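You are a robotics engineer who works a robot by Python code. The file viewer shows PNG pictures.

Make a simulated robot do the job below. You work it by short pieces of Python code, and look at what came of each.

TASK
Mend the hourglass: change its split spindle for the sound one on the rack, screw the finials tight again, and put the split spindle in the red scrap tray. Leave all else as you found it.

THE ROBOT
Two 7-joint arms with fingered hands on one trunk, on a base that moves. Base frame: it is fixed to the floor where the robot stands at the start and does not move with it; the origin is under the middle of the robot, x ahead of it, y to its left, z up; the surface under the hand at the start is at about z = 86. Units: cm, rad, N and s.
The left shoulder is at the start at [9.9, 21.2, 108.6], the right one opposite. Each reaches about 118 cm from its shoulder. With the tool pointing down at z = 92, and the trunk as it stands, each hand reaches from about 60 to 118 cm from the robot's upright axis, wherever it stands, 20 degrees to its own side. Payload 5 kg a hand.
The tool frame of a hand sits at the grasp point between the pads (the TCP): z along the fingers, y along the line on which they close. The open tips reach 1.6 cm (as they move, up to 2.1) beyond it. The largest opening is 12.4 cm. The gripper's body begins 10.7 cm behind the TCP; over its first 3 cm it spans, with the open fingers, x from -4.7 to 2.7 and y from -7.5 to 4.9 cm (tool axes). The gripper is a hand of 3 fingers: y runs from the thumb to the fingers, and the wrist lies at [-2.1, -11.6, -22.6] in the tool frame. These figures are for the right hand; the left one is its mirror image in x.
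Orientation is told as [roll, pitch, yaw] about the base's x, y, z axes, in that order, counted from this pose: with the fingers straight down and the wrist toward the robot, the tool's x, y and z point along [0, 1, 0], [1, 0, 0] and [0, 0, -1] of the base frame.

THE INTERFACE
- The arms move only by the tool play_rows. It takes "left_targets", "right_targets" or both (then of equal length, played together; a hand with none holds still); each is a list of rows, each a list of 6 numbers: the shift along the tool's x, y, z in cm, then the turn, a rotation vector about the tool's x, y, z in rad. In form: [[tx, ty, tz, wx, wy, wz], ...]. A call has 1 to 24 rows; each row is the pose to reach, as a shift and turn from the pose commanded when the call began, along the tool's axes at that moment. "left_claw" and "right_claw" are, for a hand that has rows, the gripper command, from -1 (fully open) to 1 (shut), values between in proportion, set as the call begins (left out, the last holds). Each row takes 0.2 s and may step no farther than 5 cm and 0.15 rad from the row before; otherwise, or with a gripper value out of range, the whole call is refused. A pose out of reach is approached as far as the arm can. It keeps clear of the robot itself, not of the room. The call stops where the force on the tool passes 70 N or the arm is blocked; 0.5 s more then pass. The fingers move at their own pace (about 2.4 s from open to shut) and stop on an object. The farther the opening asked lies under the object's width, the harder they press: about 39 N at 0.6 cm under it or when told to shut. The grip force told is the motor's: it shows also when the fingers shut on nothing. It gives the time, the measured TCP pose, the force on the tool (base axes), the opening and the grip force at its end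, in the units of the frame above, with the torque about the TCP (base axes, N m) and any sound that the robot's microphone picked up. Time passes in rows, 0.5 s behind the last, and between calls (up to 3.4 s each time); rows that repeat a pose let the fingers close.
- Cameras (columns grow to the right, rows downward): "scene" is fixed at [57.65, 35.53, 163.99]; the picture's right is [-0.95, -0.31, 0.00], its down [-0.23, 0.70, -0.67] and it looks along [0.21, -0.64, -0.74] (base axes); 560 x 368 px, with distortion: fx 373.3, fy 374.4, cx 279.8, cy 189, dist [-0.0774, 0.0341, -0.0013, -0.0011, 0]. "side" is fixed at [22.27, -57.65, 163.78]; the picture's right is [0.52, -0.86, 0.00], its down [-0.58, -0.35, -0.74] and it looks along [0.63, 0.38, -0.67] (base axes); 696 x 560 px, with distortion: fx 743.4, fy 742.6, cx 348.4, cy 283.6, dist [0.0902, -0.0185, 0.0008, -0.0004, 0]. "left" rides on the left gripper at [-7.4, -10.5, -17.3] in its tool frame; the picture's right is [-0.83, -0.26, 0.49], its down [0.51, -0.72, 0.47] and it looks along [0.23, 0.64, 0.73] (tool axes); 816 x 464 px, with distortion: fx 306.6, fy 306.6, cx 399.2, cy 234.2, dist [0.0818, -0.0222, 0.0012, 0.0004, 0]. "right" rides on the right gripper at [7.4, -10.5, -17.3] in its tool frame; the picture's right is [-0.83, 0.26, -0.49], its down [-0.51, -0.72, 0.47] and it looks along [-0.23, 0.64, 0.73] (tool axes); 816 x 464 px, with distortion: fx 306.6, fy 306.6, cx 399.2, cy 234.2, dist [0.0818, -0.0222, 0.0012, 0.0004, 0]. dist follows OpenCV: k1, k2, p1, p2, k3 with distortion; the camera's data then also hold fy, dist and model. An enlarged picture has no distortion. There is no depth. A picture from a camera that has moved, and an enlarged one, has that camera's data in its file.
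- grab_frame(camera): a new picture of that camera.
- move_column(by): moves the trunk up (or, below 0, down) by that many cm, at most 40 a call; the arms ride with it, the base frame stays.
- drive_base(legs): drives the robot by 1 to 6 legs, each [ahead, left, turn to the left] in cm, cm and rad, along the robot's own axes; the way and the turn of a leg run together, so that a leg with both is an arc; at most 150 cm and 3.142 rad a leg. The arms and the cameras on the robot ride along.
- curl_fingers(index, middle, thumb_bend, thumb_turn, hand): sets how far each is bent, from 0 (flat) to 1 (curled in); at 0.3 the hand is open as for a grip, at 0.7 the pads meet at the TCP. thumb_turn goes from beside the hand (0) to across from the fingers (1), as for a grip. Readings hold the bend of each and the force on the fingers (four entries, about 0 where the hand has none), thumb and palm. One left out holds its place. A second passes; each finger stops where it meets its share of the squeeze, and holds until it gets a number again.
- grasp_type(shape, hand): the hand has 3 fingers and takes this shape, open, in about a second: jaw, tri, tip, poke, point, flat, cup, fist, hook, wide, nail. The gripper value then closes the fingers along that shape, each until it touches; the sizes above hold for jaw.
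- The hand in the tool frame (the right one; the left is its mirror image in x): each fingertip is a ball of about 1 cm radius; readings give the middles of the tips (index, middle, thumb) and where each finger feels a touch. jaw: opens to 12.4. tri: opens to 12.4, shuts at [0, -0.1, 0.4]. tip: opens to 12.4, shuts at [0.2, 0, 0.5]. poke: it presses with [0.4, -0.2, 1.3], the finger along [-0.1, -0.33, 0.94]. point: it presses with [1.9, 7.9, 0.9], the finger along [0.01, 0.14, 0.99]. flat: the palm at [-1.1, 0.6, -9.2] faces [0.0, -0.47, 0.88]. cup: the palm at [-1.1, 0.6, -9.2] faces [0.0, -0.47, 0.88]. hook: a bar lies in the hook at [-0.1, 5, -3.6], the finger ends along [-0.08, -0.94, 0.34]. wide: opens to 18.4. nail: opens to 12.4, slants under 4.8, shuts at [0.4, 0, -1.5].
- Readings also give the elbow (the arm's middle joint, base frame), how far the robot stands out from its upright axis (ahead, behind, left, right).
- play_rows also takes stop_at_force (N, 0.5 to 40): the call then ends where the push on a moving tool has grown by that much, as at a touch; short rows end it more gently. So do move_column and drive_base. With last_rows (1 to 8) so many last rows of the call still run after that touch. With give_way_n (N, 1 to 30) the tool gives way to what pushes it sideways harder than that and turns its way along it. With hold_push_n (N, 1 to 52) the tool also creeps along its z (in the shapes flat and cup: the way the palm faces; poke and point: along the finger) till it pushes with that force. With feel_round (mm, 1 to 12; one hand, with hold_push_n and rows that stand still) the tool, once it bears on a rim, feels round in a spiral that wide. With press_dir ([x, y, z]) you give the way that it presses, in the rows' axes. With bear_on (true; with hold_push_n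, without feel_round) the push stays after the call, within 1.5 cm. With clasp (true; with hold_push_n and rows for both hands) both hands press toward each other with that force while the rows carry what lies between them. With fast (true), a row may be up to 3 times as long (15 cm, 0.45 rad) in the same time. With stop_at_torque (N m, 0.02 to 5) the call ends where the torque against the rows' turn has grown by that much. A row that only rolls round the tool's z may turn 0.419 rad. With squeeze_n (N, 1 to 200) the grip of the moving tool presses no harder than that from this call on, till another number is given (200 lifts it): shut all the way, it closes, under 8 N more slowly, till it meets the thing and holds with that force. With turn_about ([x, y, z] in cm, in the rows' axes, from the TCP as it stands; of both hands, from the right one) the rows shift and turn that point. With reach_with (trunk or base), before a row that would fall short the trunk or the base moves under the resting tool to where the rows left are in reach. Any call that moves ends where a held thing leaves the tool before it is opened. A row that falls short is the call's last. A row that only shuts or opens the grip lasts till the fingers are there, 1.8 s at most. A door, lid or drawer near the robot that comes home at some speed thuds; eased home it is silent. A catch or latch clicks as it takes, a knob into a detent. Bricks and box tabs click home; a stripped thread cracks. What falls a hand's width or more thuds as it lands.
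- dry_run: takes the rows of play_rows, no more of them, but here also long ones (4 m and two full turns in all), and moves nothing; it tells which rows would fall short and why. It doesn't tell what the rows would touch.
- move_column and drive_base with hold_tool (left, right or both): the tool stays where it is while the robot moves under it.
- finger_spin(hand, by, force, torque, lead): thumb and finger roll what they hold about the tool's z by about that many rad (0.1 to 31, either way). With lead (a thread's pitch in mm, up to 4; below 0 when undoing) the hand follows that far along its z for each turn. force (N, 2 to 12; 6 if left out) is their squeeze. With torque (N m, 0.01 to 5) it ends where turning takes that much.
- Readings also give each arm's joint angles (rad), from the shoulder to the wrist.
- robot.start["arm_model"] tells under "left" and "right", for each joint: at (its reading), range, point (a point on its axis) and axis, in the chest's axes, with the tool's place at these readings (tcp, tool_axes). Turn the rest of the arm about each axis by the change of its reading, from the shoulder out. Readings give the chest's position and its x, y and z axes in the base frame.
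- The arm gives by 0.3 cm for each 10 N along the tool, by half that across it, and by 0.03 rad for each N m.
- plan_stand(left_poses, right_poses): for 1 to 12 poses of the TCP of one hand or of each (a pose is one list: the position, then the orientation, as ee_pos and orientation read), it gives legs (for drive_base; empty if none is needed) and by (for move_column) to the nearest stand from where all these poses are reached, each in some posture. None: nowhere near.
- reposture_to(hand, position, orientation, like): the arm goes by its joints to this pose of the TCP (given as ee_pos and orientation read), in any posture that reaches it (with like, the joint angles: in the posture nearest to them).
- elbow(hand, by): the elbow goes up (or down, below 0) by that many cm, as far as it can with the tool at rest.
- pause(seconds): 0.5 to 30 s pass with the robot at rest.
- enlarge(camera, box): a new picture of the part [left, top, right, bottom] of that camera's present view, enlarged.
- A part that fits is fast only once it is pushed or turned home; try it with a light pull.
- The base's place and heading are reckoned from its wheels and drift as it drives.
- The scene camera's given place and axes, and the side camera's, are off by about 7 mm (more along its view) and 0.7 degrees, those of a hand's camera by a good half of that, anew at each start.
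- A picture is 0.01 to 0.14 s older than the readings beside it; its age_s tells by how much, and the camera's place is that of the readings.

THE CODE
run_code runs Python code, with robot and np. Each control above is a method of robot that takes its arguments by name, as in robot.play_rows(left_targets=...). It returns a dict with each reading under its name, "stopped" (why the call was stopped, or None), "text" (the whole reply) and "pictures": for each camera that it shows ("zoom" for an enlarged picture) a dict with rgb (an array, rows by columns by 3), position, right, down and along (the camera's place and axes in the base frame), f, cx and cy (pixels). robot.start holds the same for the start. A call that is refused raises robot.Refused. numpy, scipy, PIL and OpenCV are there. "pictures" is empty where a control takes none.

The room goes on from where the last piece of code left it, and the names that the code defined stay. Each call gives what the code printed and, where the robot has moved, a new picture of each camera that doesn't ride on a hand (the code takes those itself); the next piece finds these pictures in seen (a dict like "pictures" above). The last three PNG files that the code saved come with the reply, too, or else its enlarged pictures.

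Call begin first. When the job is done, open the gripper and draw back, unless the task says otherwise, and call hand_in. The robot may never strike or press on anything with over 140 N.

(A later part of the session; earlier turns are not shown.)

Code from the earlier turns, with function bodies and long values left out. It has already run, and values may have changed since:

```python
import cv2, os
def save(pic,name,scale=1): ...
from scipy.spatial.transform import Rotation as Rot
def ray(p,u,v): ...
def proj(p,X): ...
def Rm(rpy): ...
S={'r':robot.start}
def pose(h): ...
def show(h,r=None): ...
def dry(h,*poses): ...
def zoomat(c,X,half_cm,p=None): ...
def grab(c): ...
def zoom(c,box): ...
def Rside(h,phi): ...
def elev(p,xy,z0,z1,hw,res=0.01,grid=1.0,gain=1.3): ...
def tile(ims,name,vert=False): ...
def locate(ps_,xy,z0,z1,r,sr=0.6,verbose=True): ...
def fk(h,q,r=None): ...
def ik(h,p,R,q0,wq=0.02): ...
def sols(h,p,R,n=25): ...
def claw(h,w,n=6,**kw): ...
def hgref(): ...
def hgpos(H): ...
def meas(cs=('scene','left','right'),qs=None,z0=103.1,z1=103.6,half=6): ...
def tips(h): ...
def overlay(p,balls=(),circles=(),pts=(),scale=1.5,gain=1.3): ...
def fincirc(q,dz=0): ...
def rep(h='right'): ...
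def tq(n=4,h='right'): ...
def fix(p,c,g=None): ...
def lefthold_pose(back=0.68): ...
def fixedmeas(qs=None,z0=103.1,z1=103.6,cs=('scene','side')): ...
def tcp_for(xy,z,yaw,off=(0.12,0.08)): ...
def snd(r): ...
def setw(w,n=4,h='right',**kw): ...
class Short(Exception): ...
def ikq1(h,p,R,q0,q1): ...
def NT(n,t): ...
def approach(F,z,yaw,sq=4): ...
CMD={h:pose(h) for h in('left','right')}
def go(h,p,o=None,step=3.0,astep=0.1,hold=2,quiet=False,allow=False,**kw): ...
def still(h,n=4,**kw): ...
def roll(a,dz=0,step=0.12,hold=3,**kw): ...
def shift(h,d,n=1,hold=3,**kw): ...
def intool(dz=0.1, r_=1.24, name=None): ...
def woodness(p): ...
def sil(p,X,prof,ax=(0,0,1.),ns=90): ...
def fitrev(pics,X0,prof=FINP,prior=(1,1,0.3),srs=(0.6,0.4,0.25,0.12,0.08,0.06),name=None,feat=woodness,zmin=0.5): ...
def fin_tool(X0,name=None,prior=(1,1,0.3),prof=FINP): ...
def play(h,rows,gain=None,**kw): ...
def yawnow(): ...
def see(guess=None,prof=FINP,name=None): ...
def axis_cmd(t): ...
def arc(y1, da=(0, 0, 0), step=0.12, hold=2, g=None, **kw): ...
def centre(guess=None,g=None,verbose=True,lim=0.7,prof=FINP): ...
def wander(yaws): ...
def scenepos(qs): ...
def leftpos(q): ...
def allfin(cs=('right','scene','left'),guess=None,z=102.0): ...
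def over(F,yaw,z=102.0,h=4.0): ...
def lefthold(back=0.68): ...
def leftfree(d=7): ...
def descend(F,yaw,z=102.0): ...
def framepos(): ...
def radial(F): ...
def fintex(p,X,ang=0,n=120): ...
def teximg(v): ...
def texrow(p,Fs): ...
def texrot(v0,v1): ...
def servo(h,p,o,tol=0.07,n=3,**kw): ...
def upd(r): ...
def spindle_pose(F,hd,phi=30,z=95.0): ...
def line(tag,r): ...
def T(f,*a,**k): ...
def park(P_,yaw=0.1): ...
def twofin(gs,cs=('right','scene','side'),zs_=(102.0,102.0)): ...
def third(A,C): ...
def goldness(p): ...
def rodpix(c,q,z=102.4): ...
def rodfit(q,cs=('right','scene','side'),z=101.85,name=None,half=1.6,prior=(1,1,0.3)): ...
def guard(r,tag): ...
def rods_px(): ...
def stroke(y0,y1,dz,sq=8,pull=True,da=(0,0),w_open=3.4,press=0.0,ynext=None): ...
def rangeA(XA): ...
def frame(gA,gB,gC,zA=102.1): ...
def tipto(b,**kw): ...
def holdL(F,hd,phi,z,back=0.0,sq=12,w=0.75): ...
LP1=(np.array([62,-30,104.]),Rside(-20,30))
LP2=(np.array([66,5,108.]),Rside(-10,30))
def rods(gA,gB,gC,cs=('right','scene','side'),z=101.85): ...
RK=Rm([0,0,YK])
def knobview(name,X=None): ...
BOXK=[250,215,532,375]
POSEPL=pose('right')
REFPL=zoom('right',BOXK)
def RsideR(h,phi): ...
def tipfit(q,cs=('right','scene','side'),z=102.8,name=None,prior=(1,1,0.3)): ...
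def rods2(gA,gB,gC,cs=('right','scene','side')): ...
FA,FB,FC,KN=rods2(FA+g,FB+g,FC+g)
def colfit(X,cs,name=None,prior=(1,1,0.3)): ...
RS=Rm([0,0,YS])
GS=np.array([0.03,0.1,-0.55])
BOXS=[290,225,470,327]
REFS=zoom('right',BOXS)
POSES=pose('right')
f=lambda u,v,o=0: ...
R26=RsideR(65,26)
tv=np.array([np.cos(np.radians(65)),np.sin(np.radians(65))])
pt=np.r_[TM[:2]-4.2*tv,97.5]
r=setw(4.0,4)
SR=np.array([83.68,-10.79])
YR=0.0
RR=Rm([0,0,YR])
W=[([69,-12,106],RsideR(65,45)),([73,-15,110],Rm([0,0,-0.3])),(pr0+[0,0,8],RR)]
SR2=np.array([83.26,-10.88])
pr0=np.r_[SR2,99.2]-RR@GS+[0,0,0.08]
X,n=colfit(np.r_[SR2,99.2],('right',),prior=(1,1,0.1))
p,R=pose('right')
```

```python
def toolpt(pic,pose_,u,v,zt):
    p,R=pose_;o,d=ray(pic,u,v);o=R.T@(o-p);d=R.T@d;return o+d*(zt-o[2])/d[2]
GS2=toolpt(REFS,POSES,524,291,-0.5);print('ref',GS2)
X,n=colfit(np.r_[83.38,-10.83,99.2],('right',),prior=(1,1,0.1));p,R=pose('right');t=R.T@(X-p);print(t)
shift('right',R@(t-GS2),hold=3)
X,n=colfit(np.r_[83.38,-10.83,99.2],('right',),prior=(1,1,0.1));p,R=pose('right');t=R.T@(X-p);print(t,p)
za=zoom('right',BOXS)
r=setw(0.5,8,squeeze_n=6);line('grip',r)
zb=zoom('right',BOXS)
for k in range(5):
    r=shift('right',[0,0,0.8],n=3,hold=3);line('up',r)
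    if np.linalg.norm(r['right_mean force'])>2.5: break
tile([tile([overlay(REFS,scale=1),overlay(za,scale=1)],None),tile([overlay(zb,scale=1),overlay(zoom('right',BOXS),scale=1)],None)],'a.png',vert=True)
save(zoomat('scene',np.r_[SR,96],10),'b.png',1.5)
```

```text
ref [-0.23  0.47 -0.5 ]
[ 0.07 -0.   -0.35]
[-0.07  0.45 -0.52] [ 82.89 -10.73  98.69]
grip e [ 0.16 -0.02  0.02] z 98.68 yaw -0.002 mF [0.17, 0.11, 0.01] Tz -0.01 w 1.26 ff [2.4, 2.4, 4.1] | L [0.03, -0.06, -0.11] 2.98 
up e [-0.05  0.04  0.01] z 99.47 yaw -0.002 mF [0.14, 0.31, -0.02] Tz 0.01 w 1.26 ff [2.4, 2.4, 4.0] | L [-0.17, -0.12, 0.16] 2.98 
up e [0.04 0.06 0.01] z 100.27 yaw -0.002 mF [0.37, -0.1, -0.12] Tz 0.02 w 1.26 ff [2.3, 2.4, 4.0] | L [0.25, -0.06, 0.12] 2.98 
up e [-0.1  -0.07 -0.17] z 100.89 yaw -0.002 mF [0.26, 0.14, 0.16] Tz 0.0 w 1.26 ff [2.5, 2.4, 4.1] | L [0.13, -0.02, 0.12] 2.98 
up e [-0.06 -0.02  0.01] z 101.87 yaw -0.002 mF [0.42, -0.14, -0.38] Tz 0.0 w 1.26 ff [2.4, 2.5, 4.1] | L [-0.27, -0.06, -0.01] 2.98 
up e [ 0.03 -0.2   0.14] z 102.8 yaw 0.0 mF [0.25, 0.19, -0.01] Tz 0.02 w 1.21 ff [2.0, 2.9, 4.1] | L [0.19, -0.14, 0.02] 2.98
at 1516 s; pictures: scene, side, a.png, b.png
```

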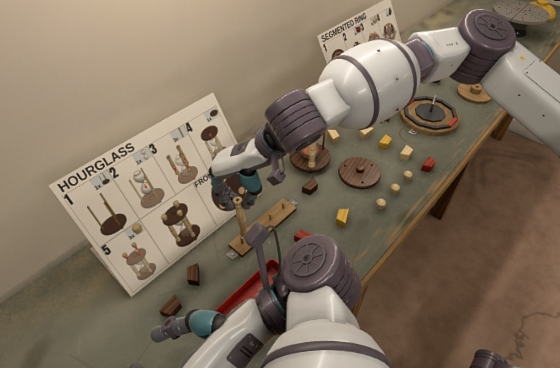

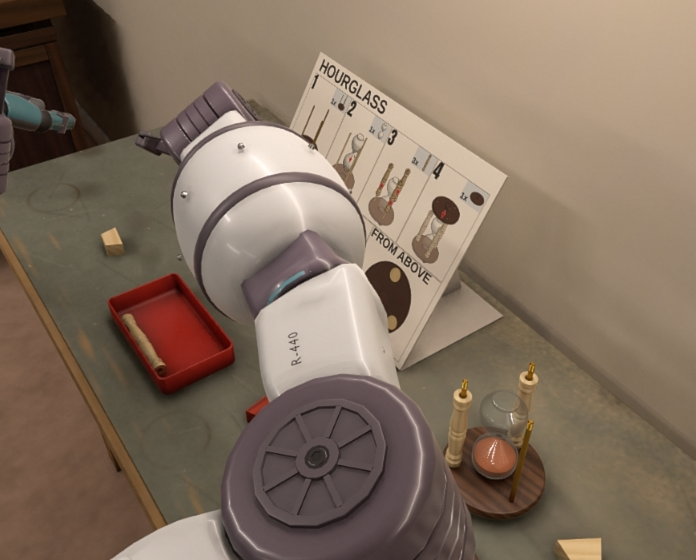

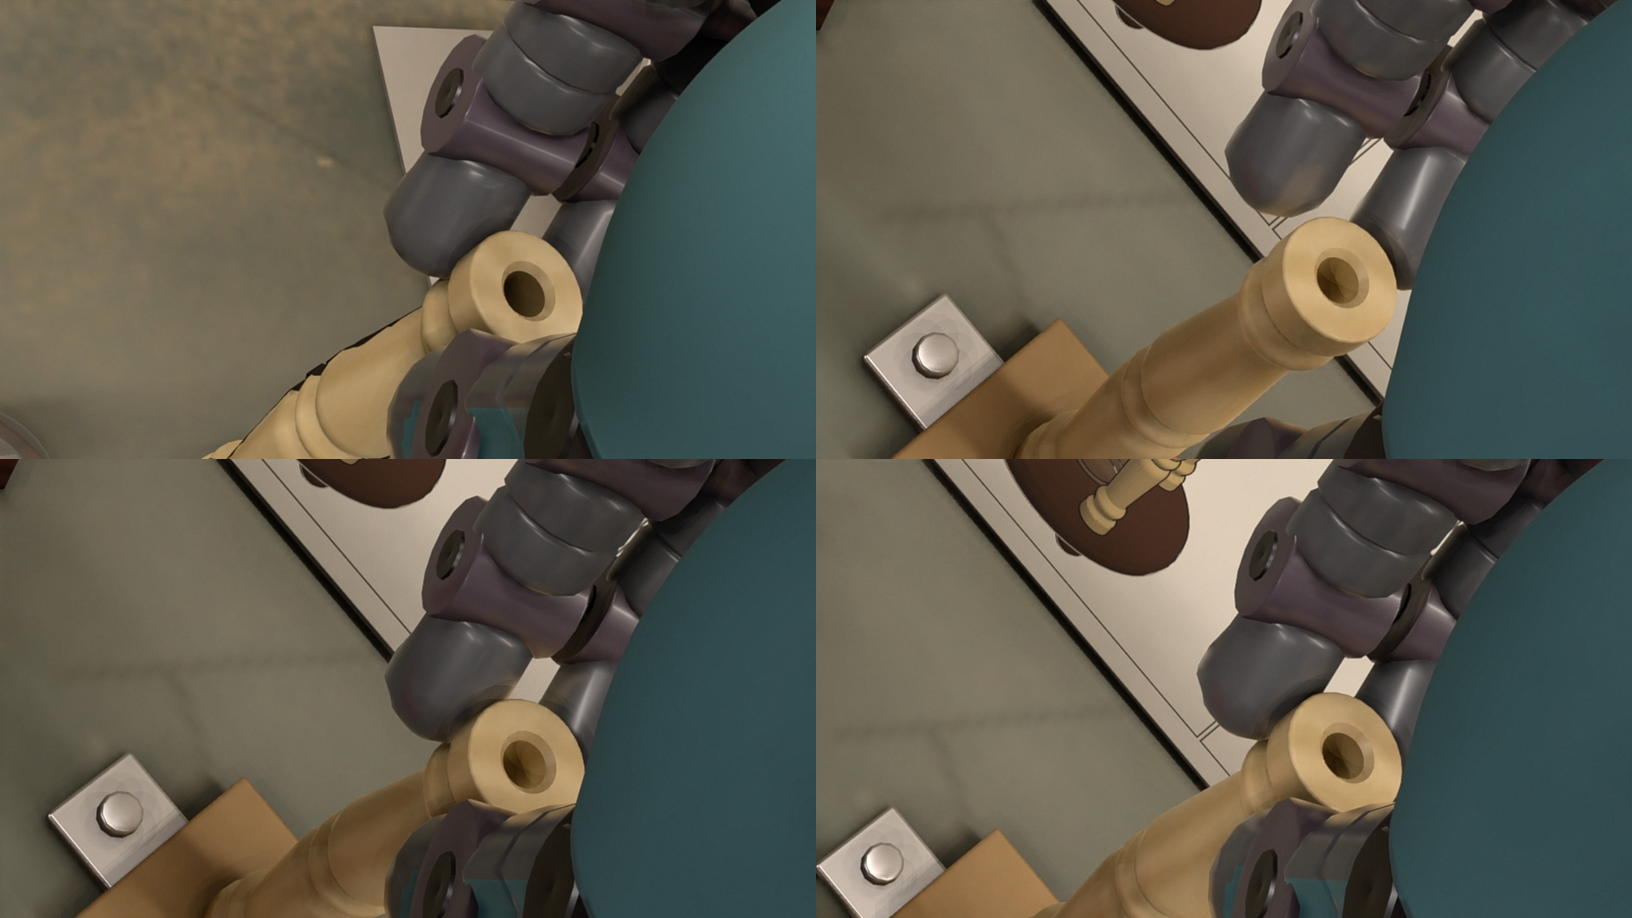

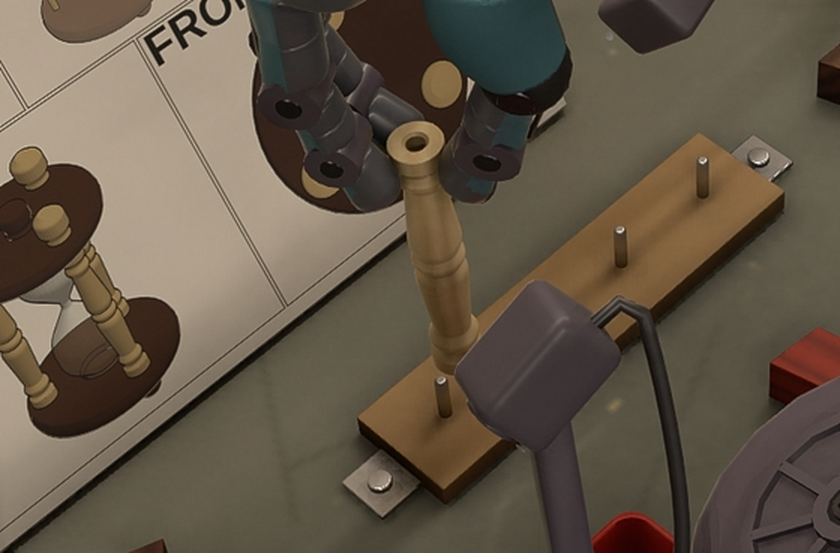

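```python
W=[([81,-14,116],RR),([70,-38,118],Rm([0,0,-0.6])),([72.3,-48.4,117.5],RS)]
dry('right',*W)
for p_,R_ in W: go('right',p_,R_,step=2.5,astep=0.1)
print(S['r']['right_joint angles'],S['r']['right_elbow'])
LV=(np.array([60,-42,100.]),Rside(-14,28))
dry('left',LP2,LP1,LV)
go('left',*LP2);go('left',*LP1);go('left',*LV)
print(S['r']['left_joint angles'],S['r']['left_elbow'])
tile([elev(zoomat(c,np.r_[FC,109],11),FC,99,119,3,res=0.02) for c in ('left','scene','right')],'a.png');save(grab('left'),'b.png')
```

```text
every row is in reach
right fingertips at the last pose, as now bent (base frame): [[74.2, -48.7, 116.8], [72.2, -50.2, 116.8], [71.5, -46.9, 117.0]]
right t 1518.2 pos [81.16, -13.82, 116.02] ori [-0.002, -0.003, 0.0] F [0.0, 0.7, -1.0] T [-0.02, 0.02, 0.02] w 1.22 gf 6.1 ff [1.9, 2.6, 0.0, 0.0, 4.0, 0.0] stop None
right t 1521.0 pos [70.14, -37.86, 117.96] ori [-0.001, 0.002, -0.595] F [0.0, -0.1, -0.4] T [-0.04, 0.0, 0.01] w 1.23 gf 6.0 ff [1.7, 2.6, 0.1, 0.0, 3.6, 0.0] stop None
right t 1522.9 pos [72.18, -48.2, 117.61] ori [0.001, -0.002, -0.995] F [-0.1, -0.3, -0.3] T [0.03, 0.01, 0.01] w 1.24 gf 5.7 ff [2.9, 2.1, 0.0, 0.1, 4.0, 0.0] stop None
[2.656, 0.724, -1.689, 1.593, 1.286, -1.733, 1.459] [26.06, -60.81, 130.3]
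every row is in reach
left fingertips at the last pose, as now bent (base frame): [[61.9, -40.0, 100.9], [60.8, -39.7, 98.7], [60.1, -44.9, 100.1]]
left t 1525.5 pos [66.1, 4.75, 108.17] ori [-1.053, -0.002, 1.395] F [-0.2, -0.5, -0.8] T [0.03, -0.04, 0.03] w 2.98 gf 0.1 ff [0.0, 0.1, 0.0, 0.0, 0.0, 0.0] stop None
left t 1528.5 pos [62.41, -29.45, 104.19] ori [-1.048, 0.0, 1.224] F [-0.2, -0.6, -0.6] T [-0.04, 0.0, -0.02] w 2.98 gf 0.1 ff [0.0, 0.1, 0.0, 0.1, 0.1, 0.0] stop None
left t 1530.3 pos [59.96, -41.99, 99.8] ori [-1.083, -0.006, 1.327] F [0.5, 0.6, -0.4] T [0.01, 0.0, -0.01] w 2.98 gf 0.1 ff [0.0, 0.0, 0.1, 0.0, 0.0, 0.1] stop None
[2.592, -0.298, -2.002, 1.6, -1.838, 2.016, 0.599] [49.67, -11.02, 129.13]
at 1530 s; pictures: scene, side, a.png, b.png
```

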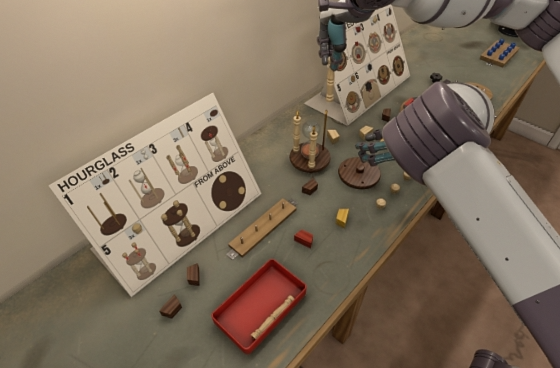

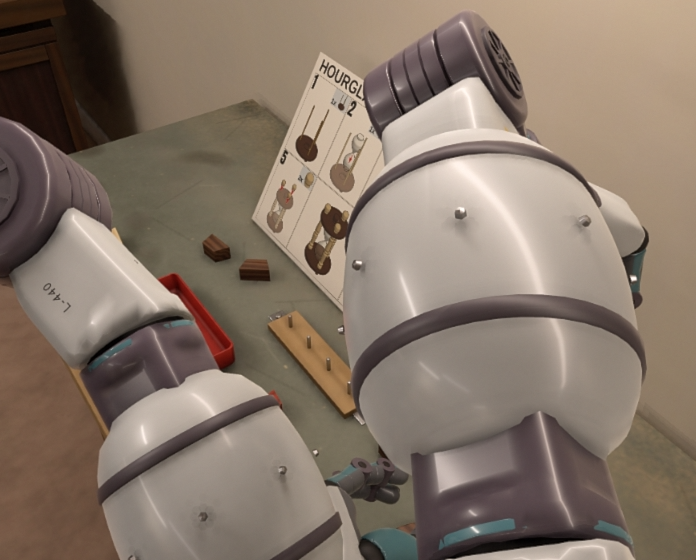

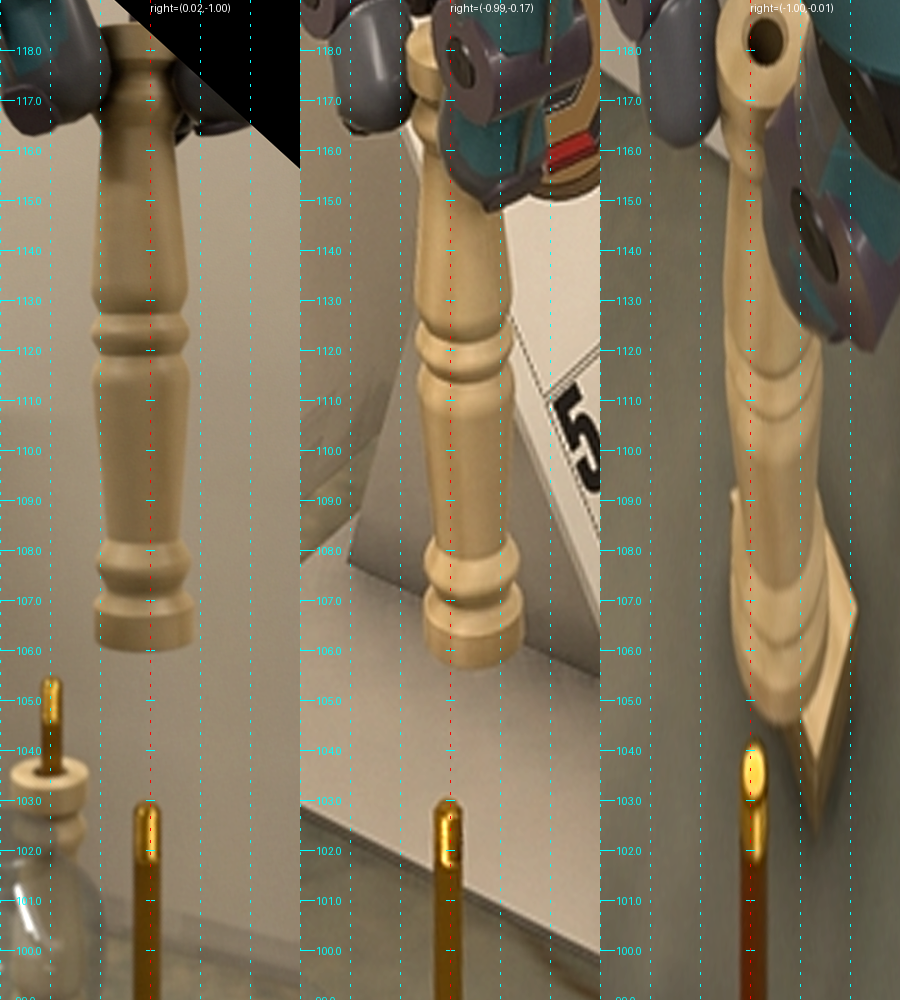

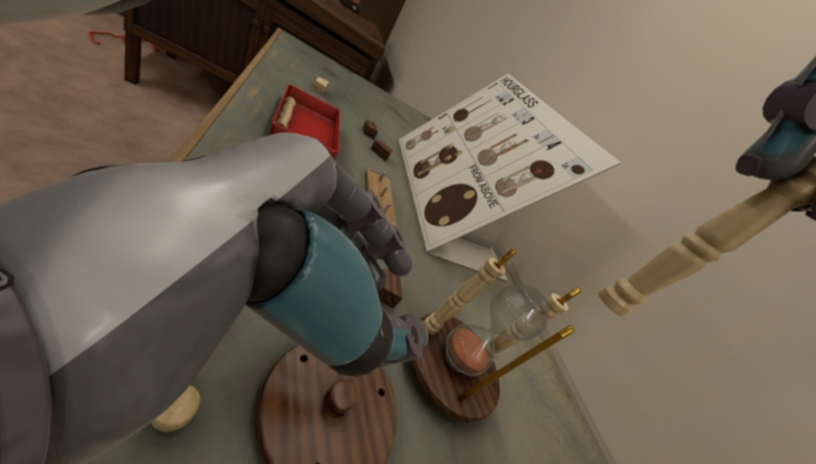

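```python
def spmeas(zf,g=None,mid=True):
    g=FC if g is None else g
    cs=('left','scene')
    pf=[zoomat(c,np.r_[FC,(zf+102)/2],max(3.5,(zf-102)/2+2)) for c in cs]
    rod=locate(pf,FC,100.8,101.6,0.29,sr=0.4,verbose=False)
    ft=locate(pf,g,zf+0.2,zf+0.55,0.99,sr=0.7,verbose=False)
    out=[rod,ft]
    if mid:
        pm=[zoomat(c,np.r_[FC,zf+7],3.5) for c in cs]
        out.append(locate(pm,g,zf+6.7,zf+7.2,0.96,sr=0.7,verbose=False))
    print('rod',rod,'foot-rod',ft-rod,'tilt',((out[2]-ft)/6.6).round(3).tolist() if mid else '');return out
rod,ft,md=spmeas(106.25,FC+[-0.4,0])
tl=(md-ft)/6.6   # top relative to foot, per cm
w=np.array([tl[1],-tl[0],0]);print(w)
p,R=CMD['right'];Q=Rot.from_rotvec(w).as_matrix();fo=np.r_[ft-pose('right')[0][:2],-11.4]
newp=p+np.r_[rod-ft,-2.4]+fo-Q@fo
go('right',newp,Q@R,step=0.8,hold=3)
rod,ft,md=spmeas(103.85)
tile([elev(zoomat(c,np.r_[FC,106],7),FC,100,112,2.5,res=0.015) for c in ('left','scene')],'a.png')
```

```text
rod [ 72.63 -48.49] foot-rod [-0.52  0.05] tilt [0.029, 0.014]
[ 0.01 -0.03  0.  ]
right t 1531.8 pos [72.36, -48.62, 115.18] ori [0.028, -0.008, -0.998] F [0.2, -0.2, -0.1] T [0.0, 0.0, -0.04] w 1.16 gf 6.1 ff [2.7, 2.0, 0.0, 0.0, 3.5, 0.1] stop None
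rod [ 72.61 -48.39] foot-rod [0.13 0.03] tilt [-0.012, -0.021]
at 1532 s; pictures: scene, side, a.png
```

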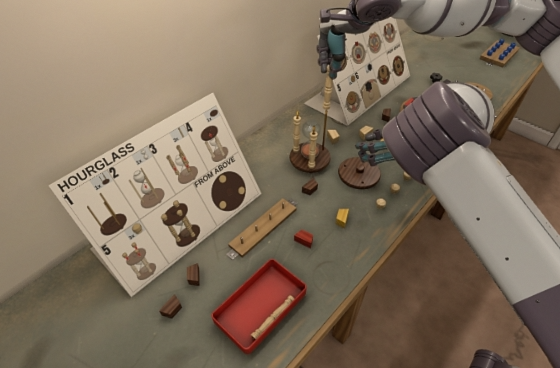

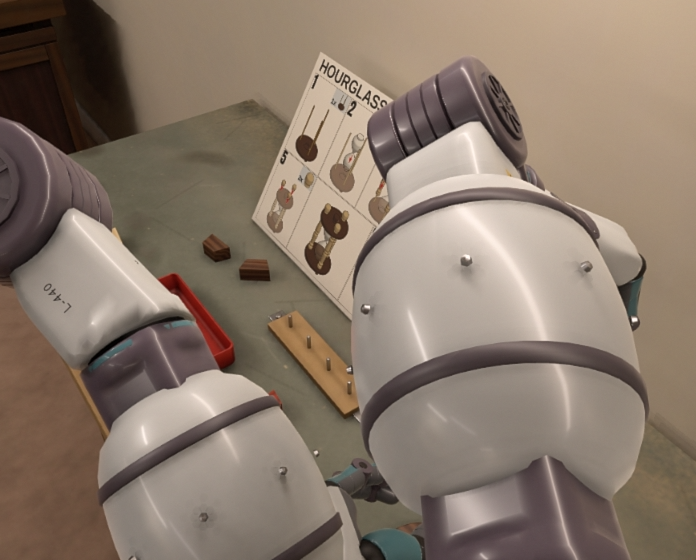

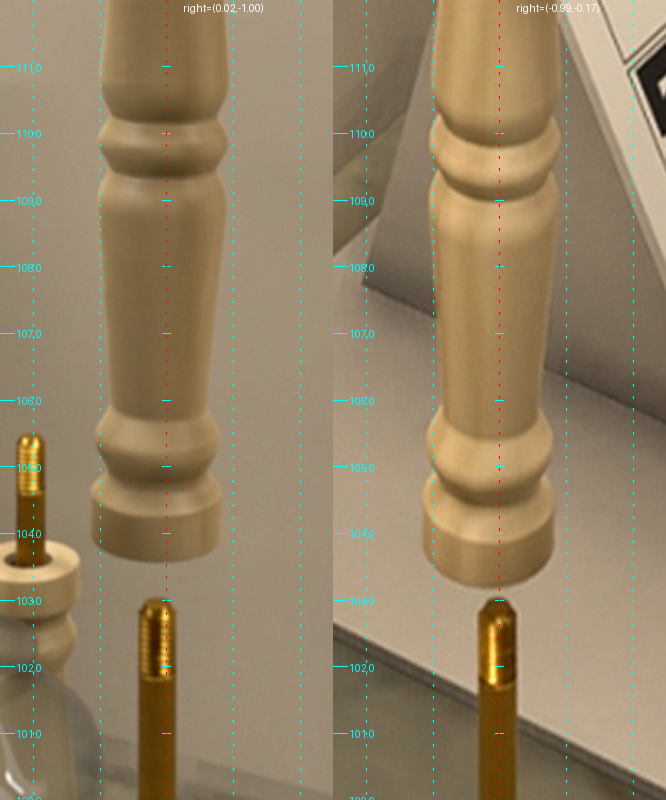

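```python
tl=(md-ft)/6.6*0.75
w=np.array([tl[1],-tl[0],0]);p,R=CMD['right'];Q=Rot.from_rotvec(w).as_matrix();fo=np.r_[0,0,-11.4]
go('right',p+np.r_[rod-ft,-0.4]+fo-Q@fo,Q@R,step=0.8,hold=3)
for it in range(3):
    rod,ft,md=spmeas(pose('right')[0][2]-11.3)
    if np.linalg.norm(rod-ft)<0.09: break
    shift('right',np.r_[0.8*(rod-ft),0],hold=3)
else: print('not settled')
tile([elev(zoomat(c,np.r_[FC,106],7),FC,100,112,2.5,res=0.015) for c in ('left','scene')],'a.png')
if np.linalg.norm(rod-ft)<0.16:
    for k in range(6):
        r=shift('right',[0,0,-0.25],hold=3);line('dn',r)
        if r['right_mean force'][2]>0.7: break
    tile([elev(zoomat(c,np.r_[FC,106],7),FC,100,112,2.5,res=0.015) for c in ('left','scene')],'b.png')
```

```text
right t 1532.7 pos [72.38, -48.56, 114.57] ori [0.018, -0.014, -0.999] F [0.0, -0.9, -0.1] T [0.01, 0.02, -0.01] w 1.16 gf 5.8 ff [2.8, 2.1, 0.0, 0.1, 3.4, 0.1] stop None
rod [ 72.6  -48.37] foot-rod [ 0.05 -0.06] tilt [-0.002, -0.011]
dn e [ 0.1  -0.11 -0.03] z 114.44 yaw -0.999 mF [0.04, 0.13, 0.09] Tz 0.02 w 1.15 ff [2.6, 2.3, 3.6] | L [-0.19, -0.19, -0.25] 2.98 
dn e [-0.01 -0.11 -0.15] z 114.07 yaw -0.999 mF [0.06, 0.24, -0.19] Tz 0.02 w 1.15 ff [2.4, 2.7, 3.7] | L [-0.11, 0.1, -0.03] 2.98 
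dn e [-0.04 -0.15 -0.02] z 113.95 yaw -0.999 mF [-0.1, -0.17, -0.34] Tz 0.0 w 1.15 ff [2.5, 2.6, 3.7] | L [-0.03, 0.01, 0.07] 2.98 
dn e [-0.05 -0.15  0.03] z 113.75 yaw -0.999 mF [0.21, -0.15, -0.06] Tz 0.02 w 1.14 ff [2.5, 2.6, 3.7] | L [0.1, 0.2, 0.18] 2.98 
dn e [-0.19 -0.03 -0.02] z 113.45 yaw -0.999 mF [-0.02, 0.06, -0.41] Tz 0.0 w 1.15 ff [2.8, 2.5, 4.0] | L [-0.21, -0.11, 0.09] 2.98 
dn e [-0.02 -0.21  0.2 ] z 113.42 yaw -0.999 mF [0.16, 0.46, -0.14] Tz 0.01 w 1.15 ff [2.7, 2.5, 4.0] | L [-0.29, 0.02, -0.11] 2.98
at 1538 s; pictures: scene, side, a.png, b.png
```

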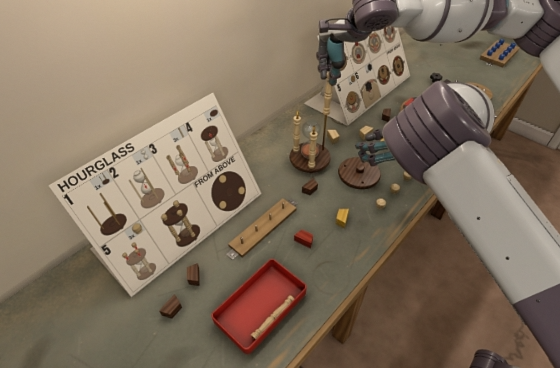

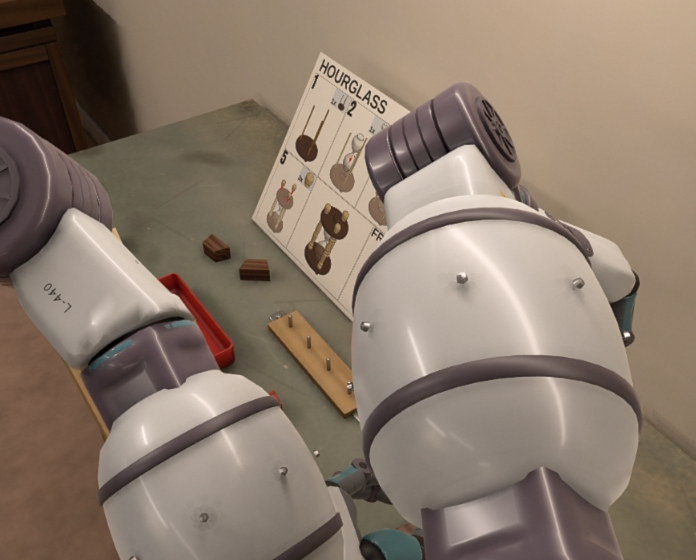

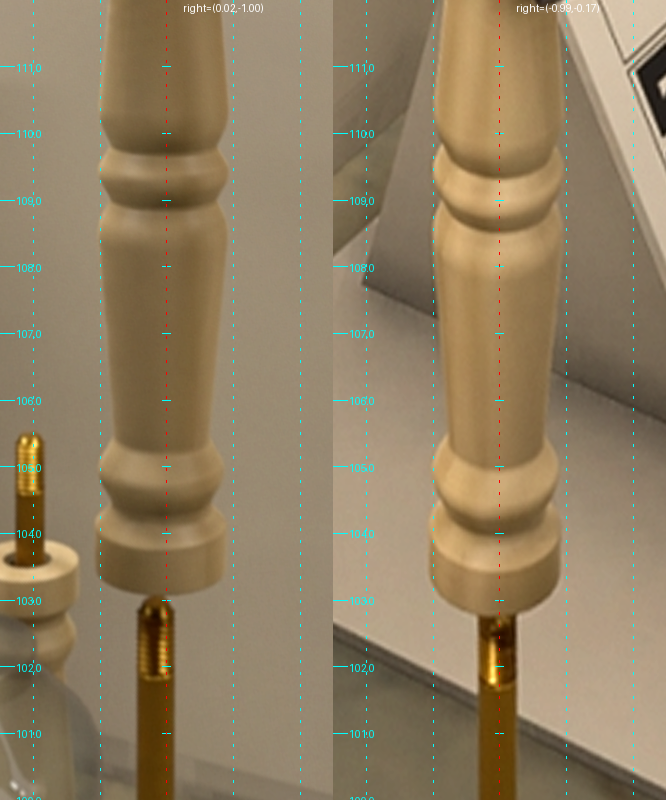

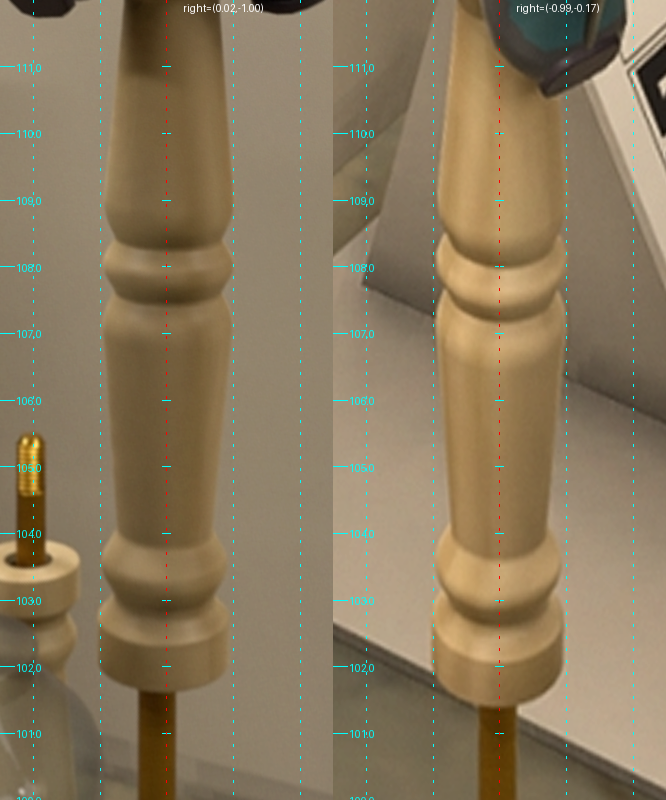

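```python
shift('right',[0.02,0.17,-0.3],hold=2)
while pose('right')[0][2]>100.7:
    dz=min(1.3,pose('right')[0][2]-100.5)
    r=shift('right',[0,0,-dz],n=4,hold=3,stop_at_force=2.5);line('dn',r)
    if r['stopped'] or np.linalg.norm(r['right_mean force'])>1.5: break
print(tips('right'),tipfit(FA,('scene',),prior=(1,1,0.03)),tipfit(FB,('scene',),prior=(1,1,0.03)))
save(zoomat('left',np.r_[FC,96],10),'a.png');save(zoomat('right',np.r_[FC,99],6),'c.png')
```

```text
dn e [-0.03 -0.24  0.02] z 111.64 yaw -0.999 mF [0.11, 0.37, -0.3] Tz -0.02 w 1.15 ff [2.8, 2.6, 4.0] | L [-0.28, 0.03, 0.37] 2.98 
dn e [-0.05 -0.13  0.13] z 110.45 yaw -0.999 mF [0.05, 0.01, 0.03] Tz 0.0 w 1.15 ff [2.8, 2.7, 3.9] | L [-0.02, -0.08, 0.09] 2.98 
dn e [ 0.01 -0.03 -0.05] z 108.97 yaw -0.999 mF [-0.17, -0.32, 0.06] Tz -0.03 w 1.15 ff [2.9, 2.6, 4.0] | L [0.27, 0.08, 0.19] 2.98 
dn e [ 0.09 -0.07  0.1 ] z 107.82 yaw -0.999 mF [-0.14, -0.17, -0.37] Tz 0.0 w 1.15 ff [2.9, 2.6, 4.0] | L [-0.18, 0.32, -0.31] 2.98 
dn e [-0.12 -0.19 -0.08] z 106.34 yaw -0.999 mF [0.54, -0.41, 0.01] Tz 0.0 w 1.15 ff [2.7, 2.7, 3.9] | L [0.55, 0.15, -0.17] 2.98 
dn e [ 0.02 -0.09  0.11] z 105.23 yaw -0.999 mF [0.02, -0.18, 0.0] Tz -0.02 w 1.15 ff [2.7, 2.8, 4.0] | L [-0.44, 0.02, -0.01] 2.98 
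dn e [ 0.19 -0.21  0.09] z 103.91 yaw -0.999 mF [-0.1, 0.23, -0.12] Tz 0.01 w 1.15 ff [2.8, 2.5, 4.1] | L [-0.06, 0.13, -0.33] 2.98 
dn e [ 0.15 -0.14 -0.05] z 102.47 yaw -0.999 mF [0.22, -0.06, -0.17] Tz 0.02 w 1.15 ff [2.7, 2.7, 3.9] | L [-0.26, -0.04, -0.15] 2.98 
dn e [-0.01 -0.18  0.04] z 101.26 yaw -0.999 mF [-0.06, -0.49, 0.13] Tz 0.01 w 1.14 ff [2.5, 3.0, 4.1] | L [-0.05, 0.1, -0.08] 2.98 
dn e [-0.01 -0.03 -0.08] z 100.38 yaw -0.999 mF [-0.32, -1.02, -0.15] Tz 0.02 w 1.14 ff [2.9, 2.9, 3.8] | L [-0.16, 0.22, 0.09] 2.98 
[[ 74.16 -48.62  99.91]
 [ 72.11 -50.16  99.95]
 [ 71.53 -46.86 100.07]] (array([ 74.17, -40.82, 102.8 ]), 56) (array([ 80.15, -46.08, 102.8 ]), 64)
at 1555 s; pictures: scene, side, a.png, c.png
```

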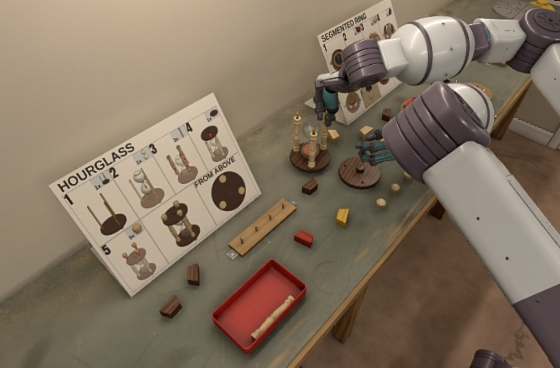

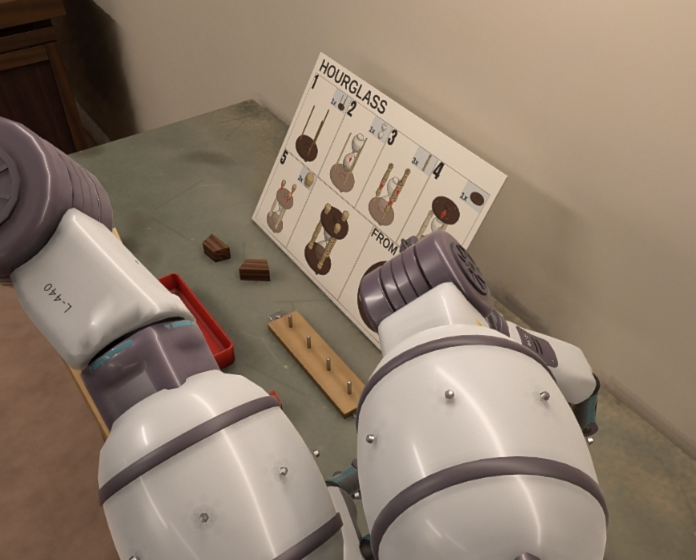

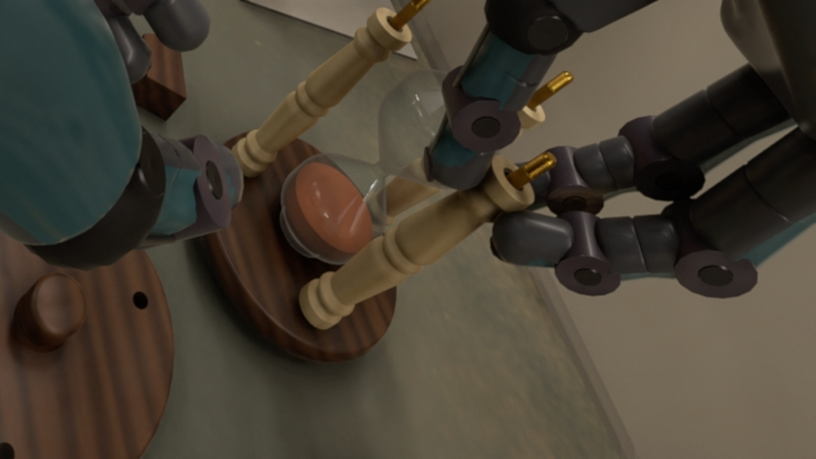

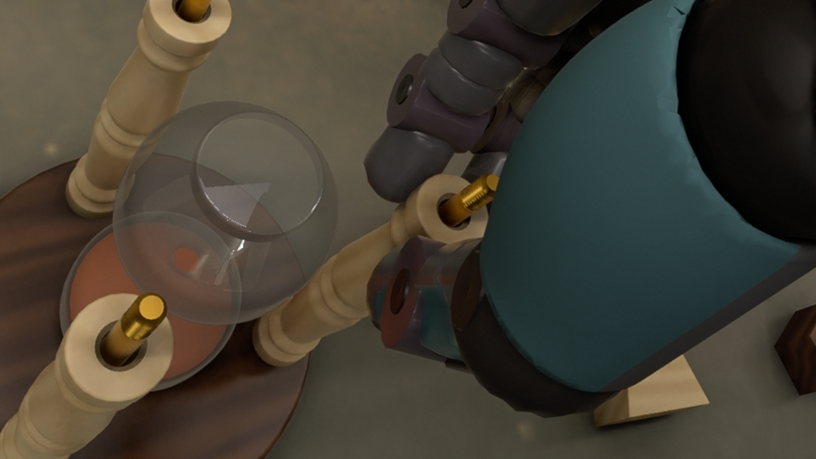

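```python
shift('right',[0,-0.08,-0.2],hold=2)
for k in range(4):
    r=shift('right',[0,0,-0.12],hold=3);line('dn',r)
    if r['right_mean force'][2]>0.6: break
line('open',setw(3.1,7))
r=shift('right',[0,0,7],n=10,hold=1,stop_at_force=2);line('up',r)
go('left',*LP1);go('left',*LP2)
go('right',[70,-54,112],[0,0,0.0],quiet=True);go('right',[68,-58,114],[0,0,0.7])
FA,FB,FC,KN=rods2(FA,FB,FC)
for q in (FA,FB,FC): print(colfit(np.r_[q,100.4],('right','scene','side')))
save(zoomat('right',np.r_[KN,97],10),'c.png',1.3)
tile([elev(zoomat(c,np.r_[KN,96],9),KN,86,104,4,res=0.02) for c in ('scene','side','right')],'b.png')
```

```text
dn e [-0.2   0.09 -0.09] z 100.05 yaw -0.996 mF [0.06, 0.26, -0.18] Tz 0.01 w 1.05 ff [3.2, 2.0, 3.8] | L [-0.05, -0.5, 0.02] 2.98 
dn e [-0.09  0.   -0.09] z 99.93 yaw -0.996 mF [-0.22, -0.09, -0.02] Tz 0.02 w 1.05 ff [3.0, 2.3, 3.8] | L [-0.08, -0.04, 0.15] 2.98 
dn e [-0.09  0.07 -0.08] z 99.82 yaw -0.996 mF [-0.05, -0.41, -0.29] Tz -0.02 w 1.05 ff [3.2, 2.1, 3.8] | L [-0.14, 0.06, -0.1] 2.98 
dn e [-0.06  0.06  0.1 ] z 99.88 yaw -0.996 mF [-0.2, -0.41, 1.05] Tz -0.04 w 1.04 ff [3.1, 2.4, 4.1] | L [0.48, -0.33, -0.06] 2.98 
open e [-0.06  0.07  0.06] z 99.84 yaw -0.996 mF [-0.07, -0.16, 0.05] Tz -0.03 w 3.15 ff [0.0, 0.0, 0.0] | L [-0.05, -0.07, -0.19] 2.98 
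up e [ 0.1  -0.07 -0.01] z 106.77 yaw -0.998 mF None Tz 0.03 w 3.16 ff [0.1, 0.1, 0.0] | L None 2.98 
left t 1567.4 pos [62.12, -29.9, 103.95] ori [-1.049, 0.003, 1.221] F [-0.3, -0.4, -1.0] T [0.03, 0.0, -0.02] w 2.98 gf 0.1 ff [0.0, 0.0, 0.1, 0.1, 0.1, 0.0] stop None
left t 1570.7 pos [65.98, 4.95, 108.14] ori [-1.044, 0.003, 1.399] F [0.6, 0.1, -0.7] T [0.0, 0.01, 0.03] w 2.98 gf 0.1 ff [0.1, 0.0, 0.0, 0.0, 0.0, 0.0] stop None
right t 1575.4 pos [67.93, -58.19, 113.84] ori [-0.002, -0.002, 0.699] F [0.2, -0.4, -0.2] T [-0.01, 0.01, -0.05] w 3.16 gf 0.1 ff [0.1, 0.1, 0.0, 0.0, 0.0, 0.0] stop None
[(array([ 74.18, -40.88, 102.7 ]), 156), (array([ 80.17, -46.18, 102.69]), 131), (array([ 72.6 , -48.69, 102.75]), 124)]
frame [ 75.65 -45.25] 78.54180508773402 [8.0, 7.97, 7.97]
(array([ 74.13, -40.87, 100.29]), 80)
(array([ 80.24, -46.05, 100.39]), 52)
(array([ 72.64, -48.6 , 100.34]), 55)
at 1575 s; pictures: scene, side, c.png, b.png
```

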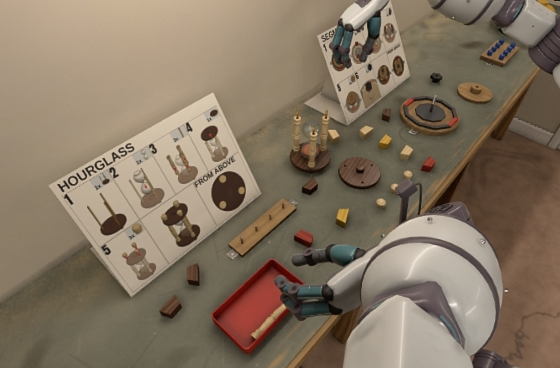

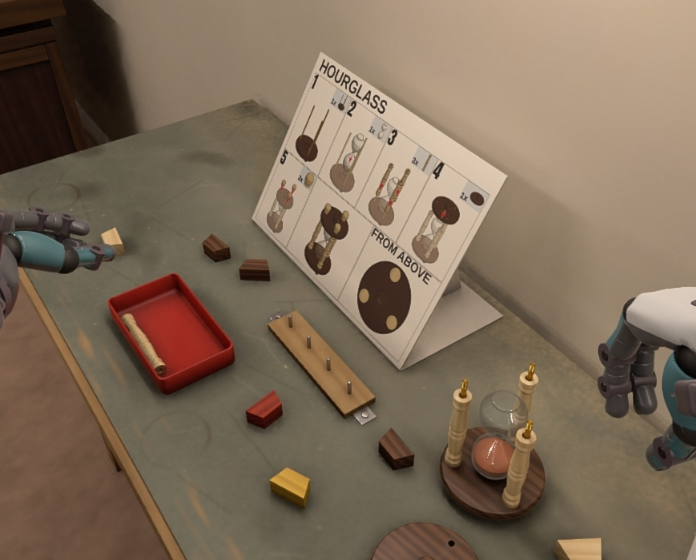

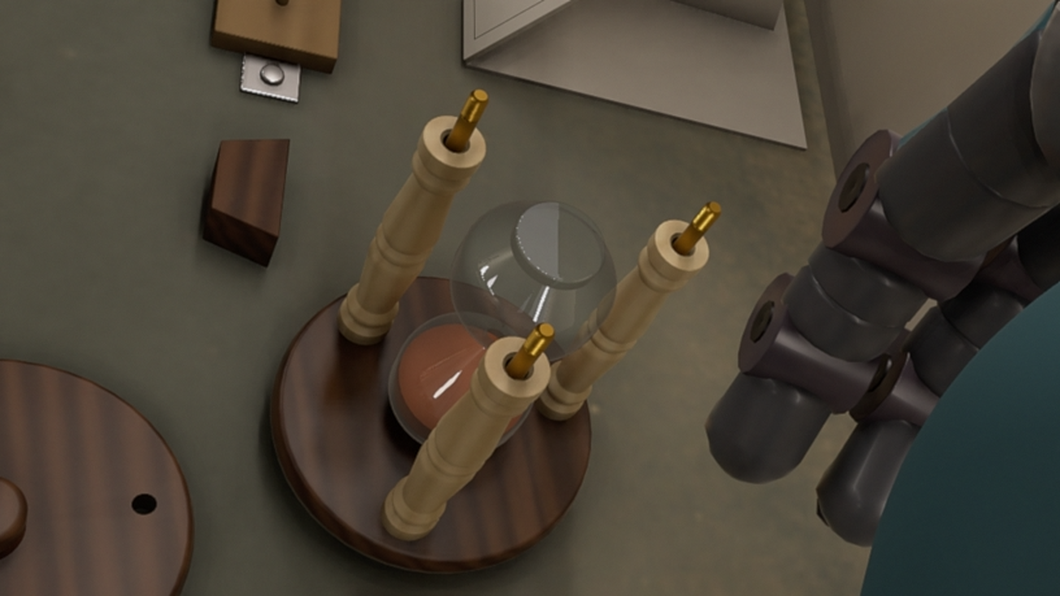

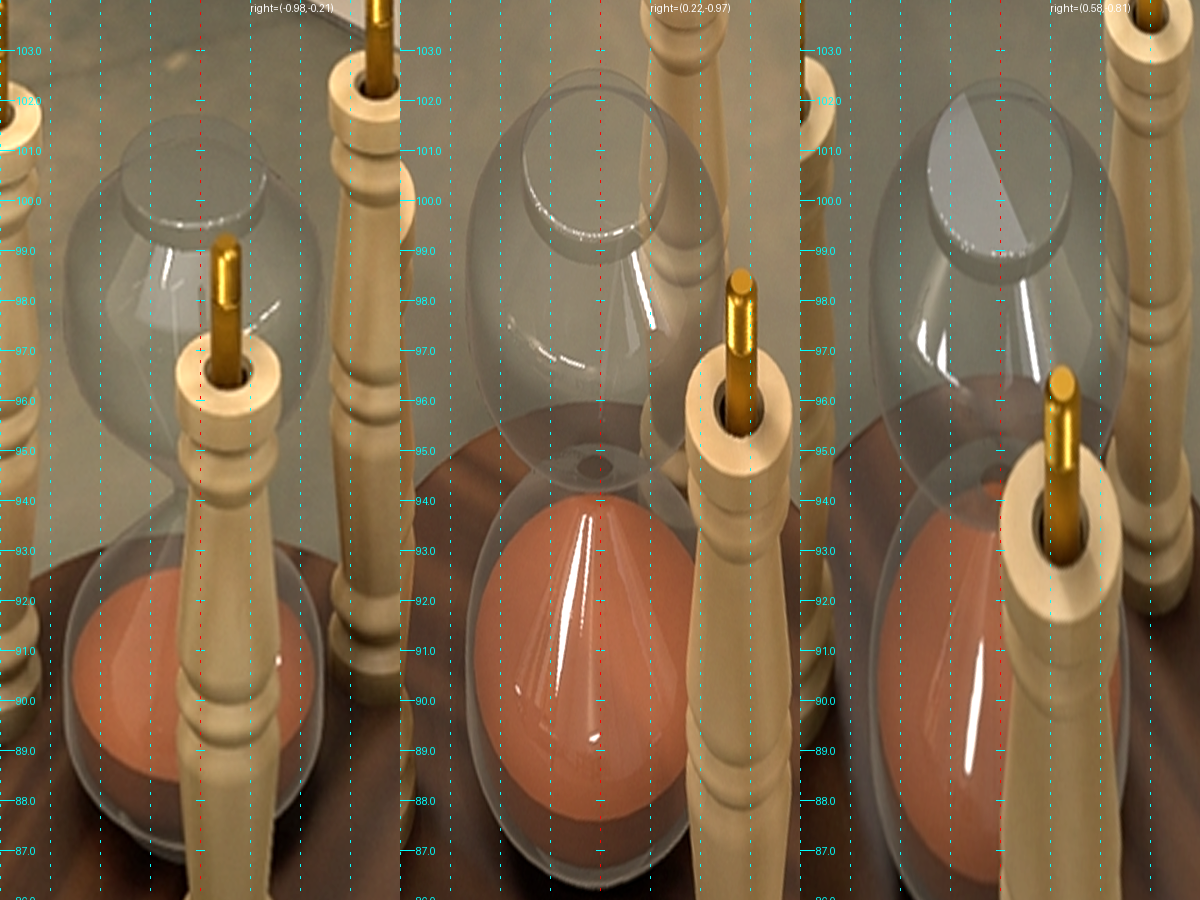

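```python
def holepix(pic,X,rad=0.9):
    g=cv2.GaussianBlur(np.asarray(pic['rgb']).astype(np.float32),(0,0),1.0)[...,0]
    t=np.linspace(0,2*np.pi,40,endpoint=False);poly=proj(pic,np.array(X)+rad*np.c_[np.cos(t),np.sin(t),0*t])
    m=np.zeros(g.shape,np.uint8);cv2.fillPoly(m,[np.round(poly).astype(np.int32)],1)
    if m.sum()<30: return None
    v=g[m>0];lo,hi=np.percentile(v,3),np.percentile(v,60);th=lo+0.5*(hi-lo)
    b=((g<th)&(m>0)).astype(np.uint8);n,lab,st,cen=cv2.connectedComponentsWithStats(cv2.morphologyEx(b,cv2.MORPH_OPEN,np.ones((3,3),np.uint8)))
    if n<2: return None
    i=1+st[1:,4].argmax();return cen[i],st[i,4]/m.sum()*rad**2,lo,hi
ppl,Rpl=POSEPL
go('right',[61,-47,108],RK,quiet=True);go('right',ppl+[0,0,5],RK);setw(3.4,3)
servo('right',ppl+[0,0,2.2],RK)
go('right',ppl+[0,0,0.08],RK,step=0.5,stop_at_force=2.5);servo('right',ppl+[0,0,0.08],RK)
z_=zoom('right',BOXK)
tile([overlay(REFPL,scale=1),overlay(z_,scale=1)],'a.png')
print(S['r']['right_joint angles'])
```

```text
right t 1578.6 pos [60.3, -44.17, 94.16] ori [-0.002, 0.003, 0.354] F [-0.5, 0.3, 0.4] T [-0.01, 0.0, 0.02] w 3.16 gf 0.1 ff [0.0, 0.1, 0.1, 0.0, 0.0, 0.0] stop None
right servo err [ 0.13 -0.05 -0.02] [0.0, 0.004, 0.346] [0.24, 0.03, 0.22]
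right t 1584.5 pos [60.37, -44.32, 89.26] ori [0.0, 0.002, 0.346] F [0.2, 0.4, -0.4] T [0.04, 0.03, -0.01] w 3.37 gf 0.1 ff [0.0, 0.1, 0.0, 0.0, 0.0, 0.0] stop None
right servo err [ 0.03 -0.03  0.05] [0.0, 0.002, 0.346] [0.21, 0.4, 0.21]
[2.238, 1.173, -1.667, 2.032, 1.419, -0.904, 0.271]
at 1587 s; pictures: scene, side, a.png
```

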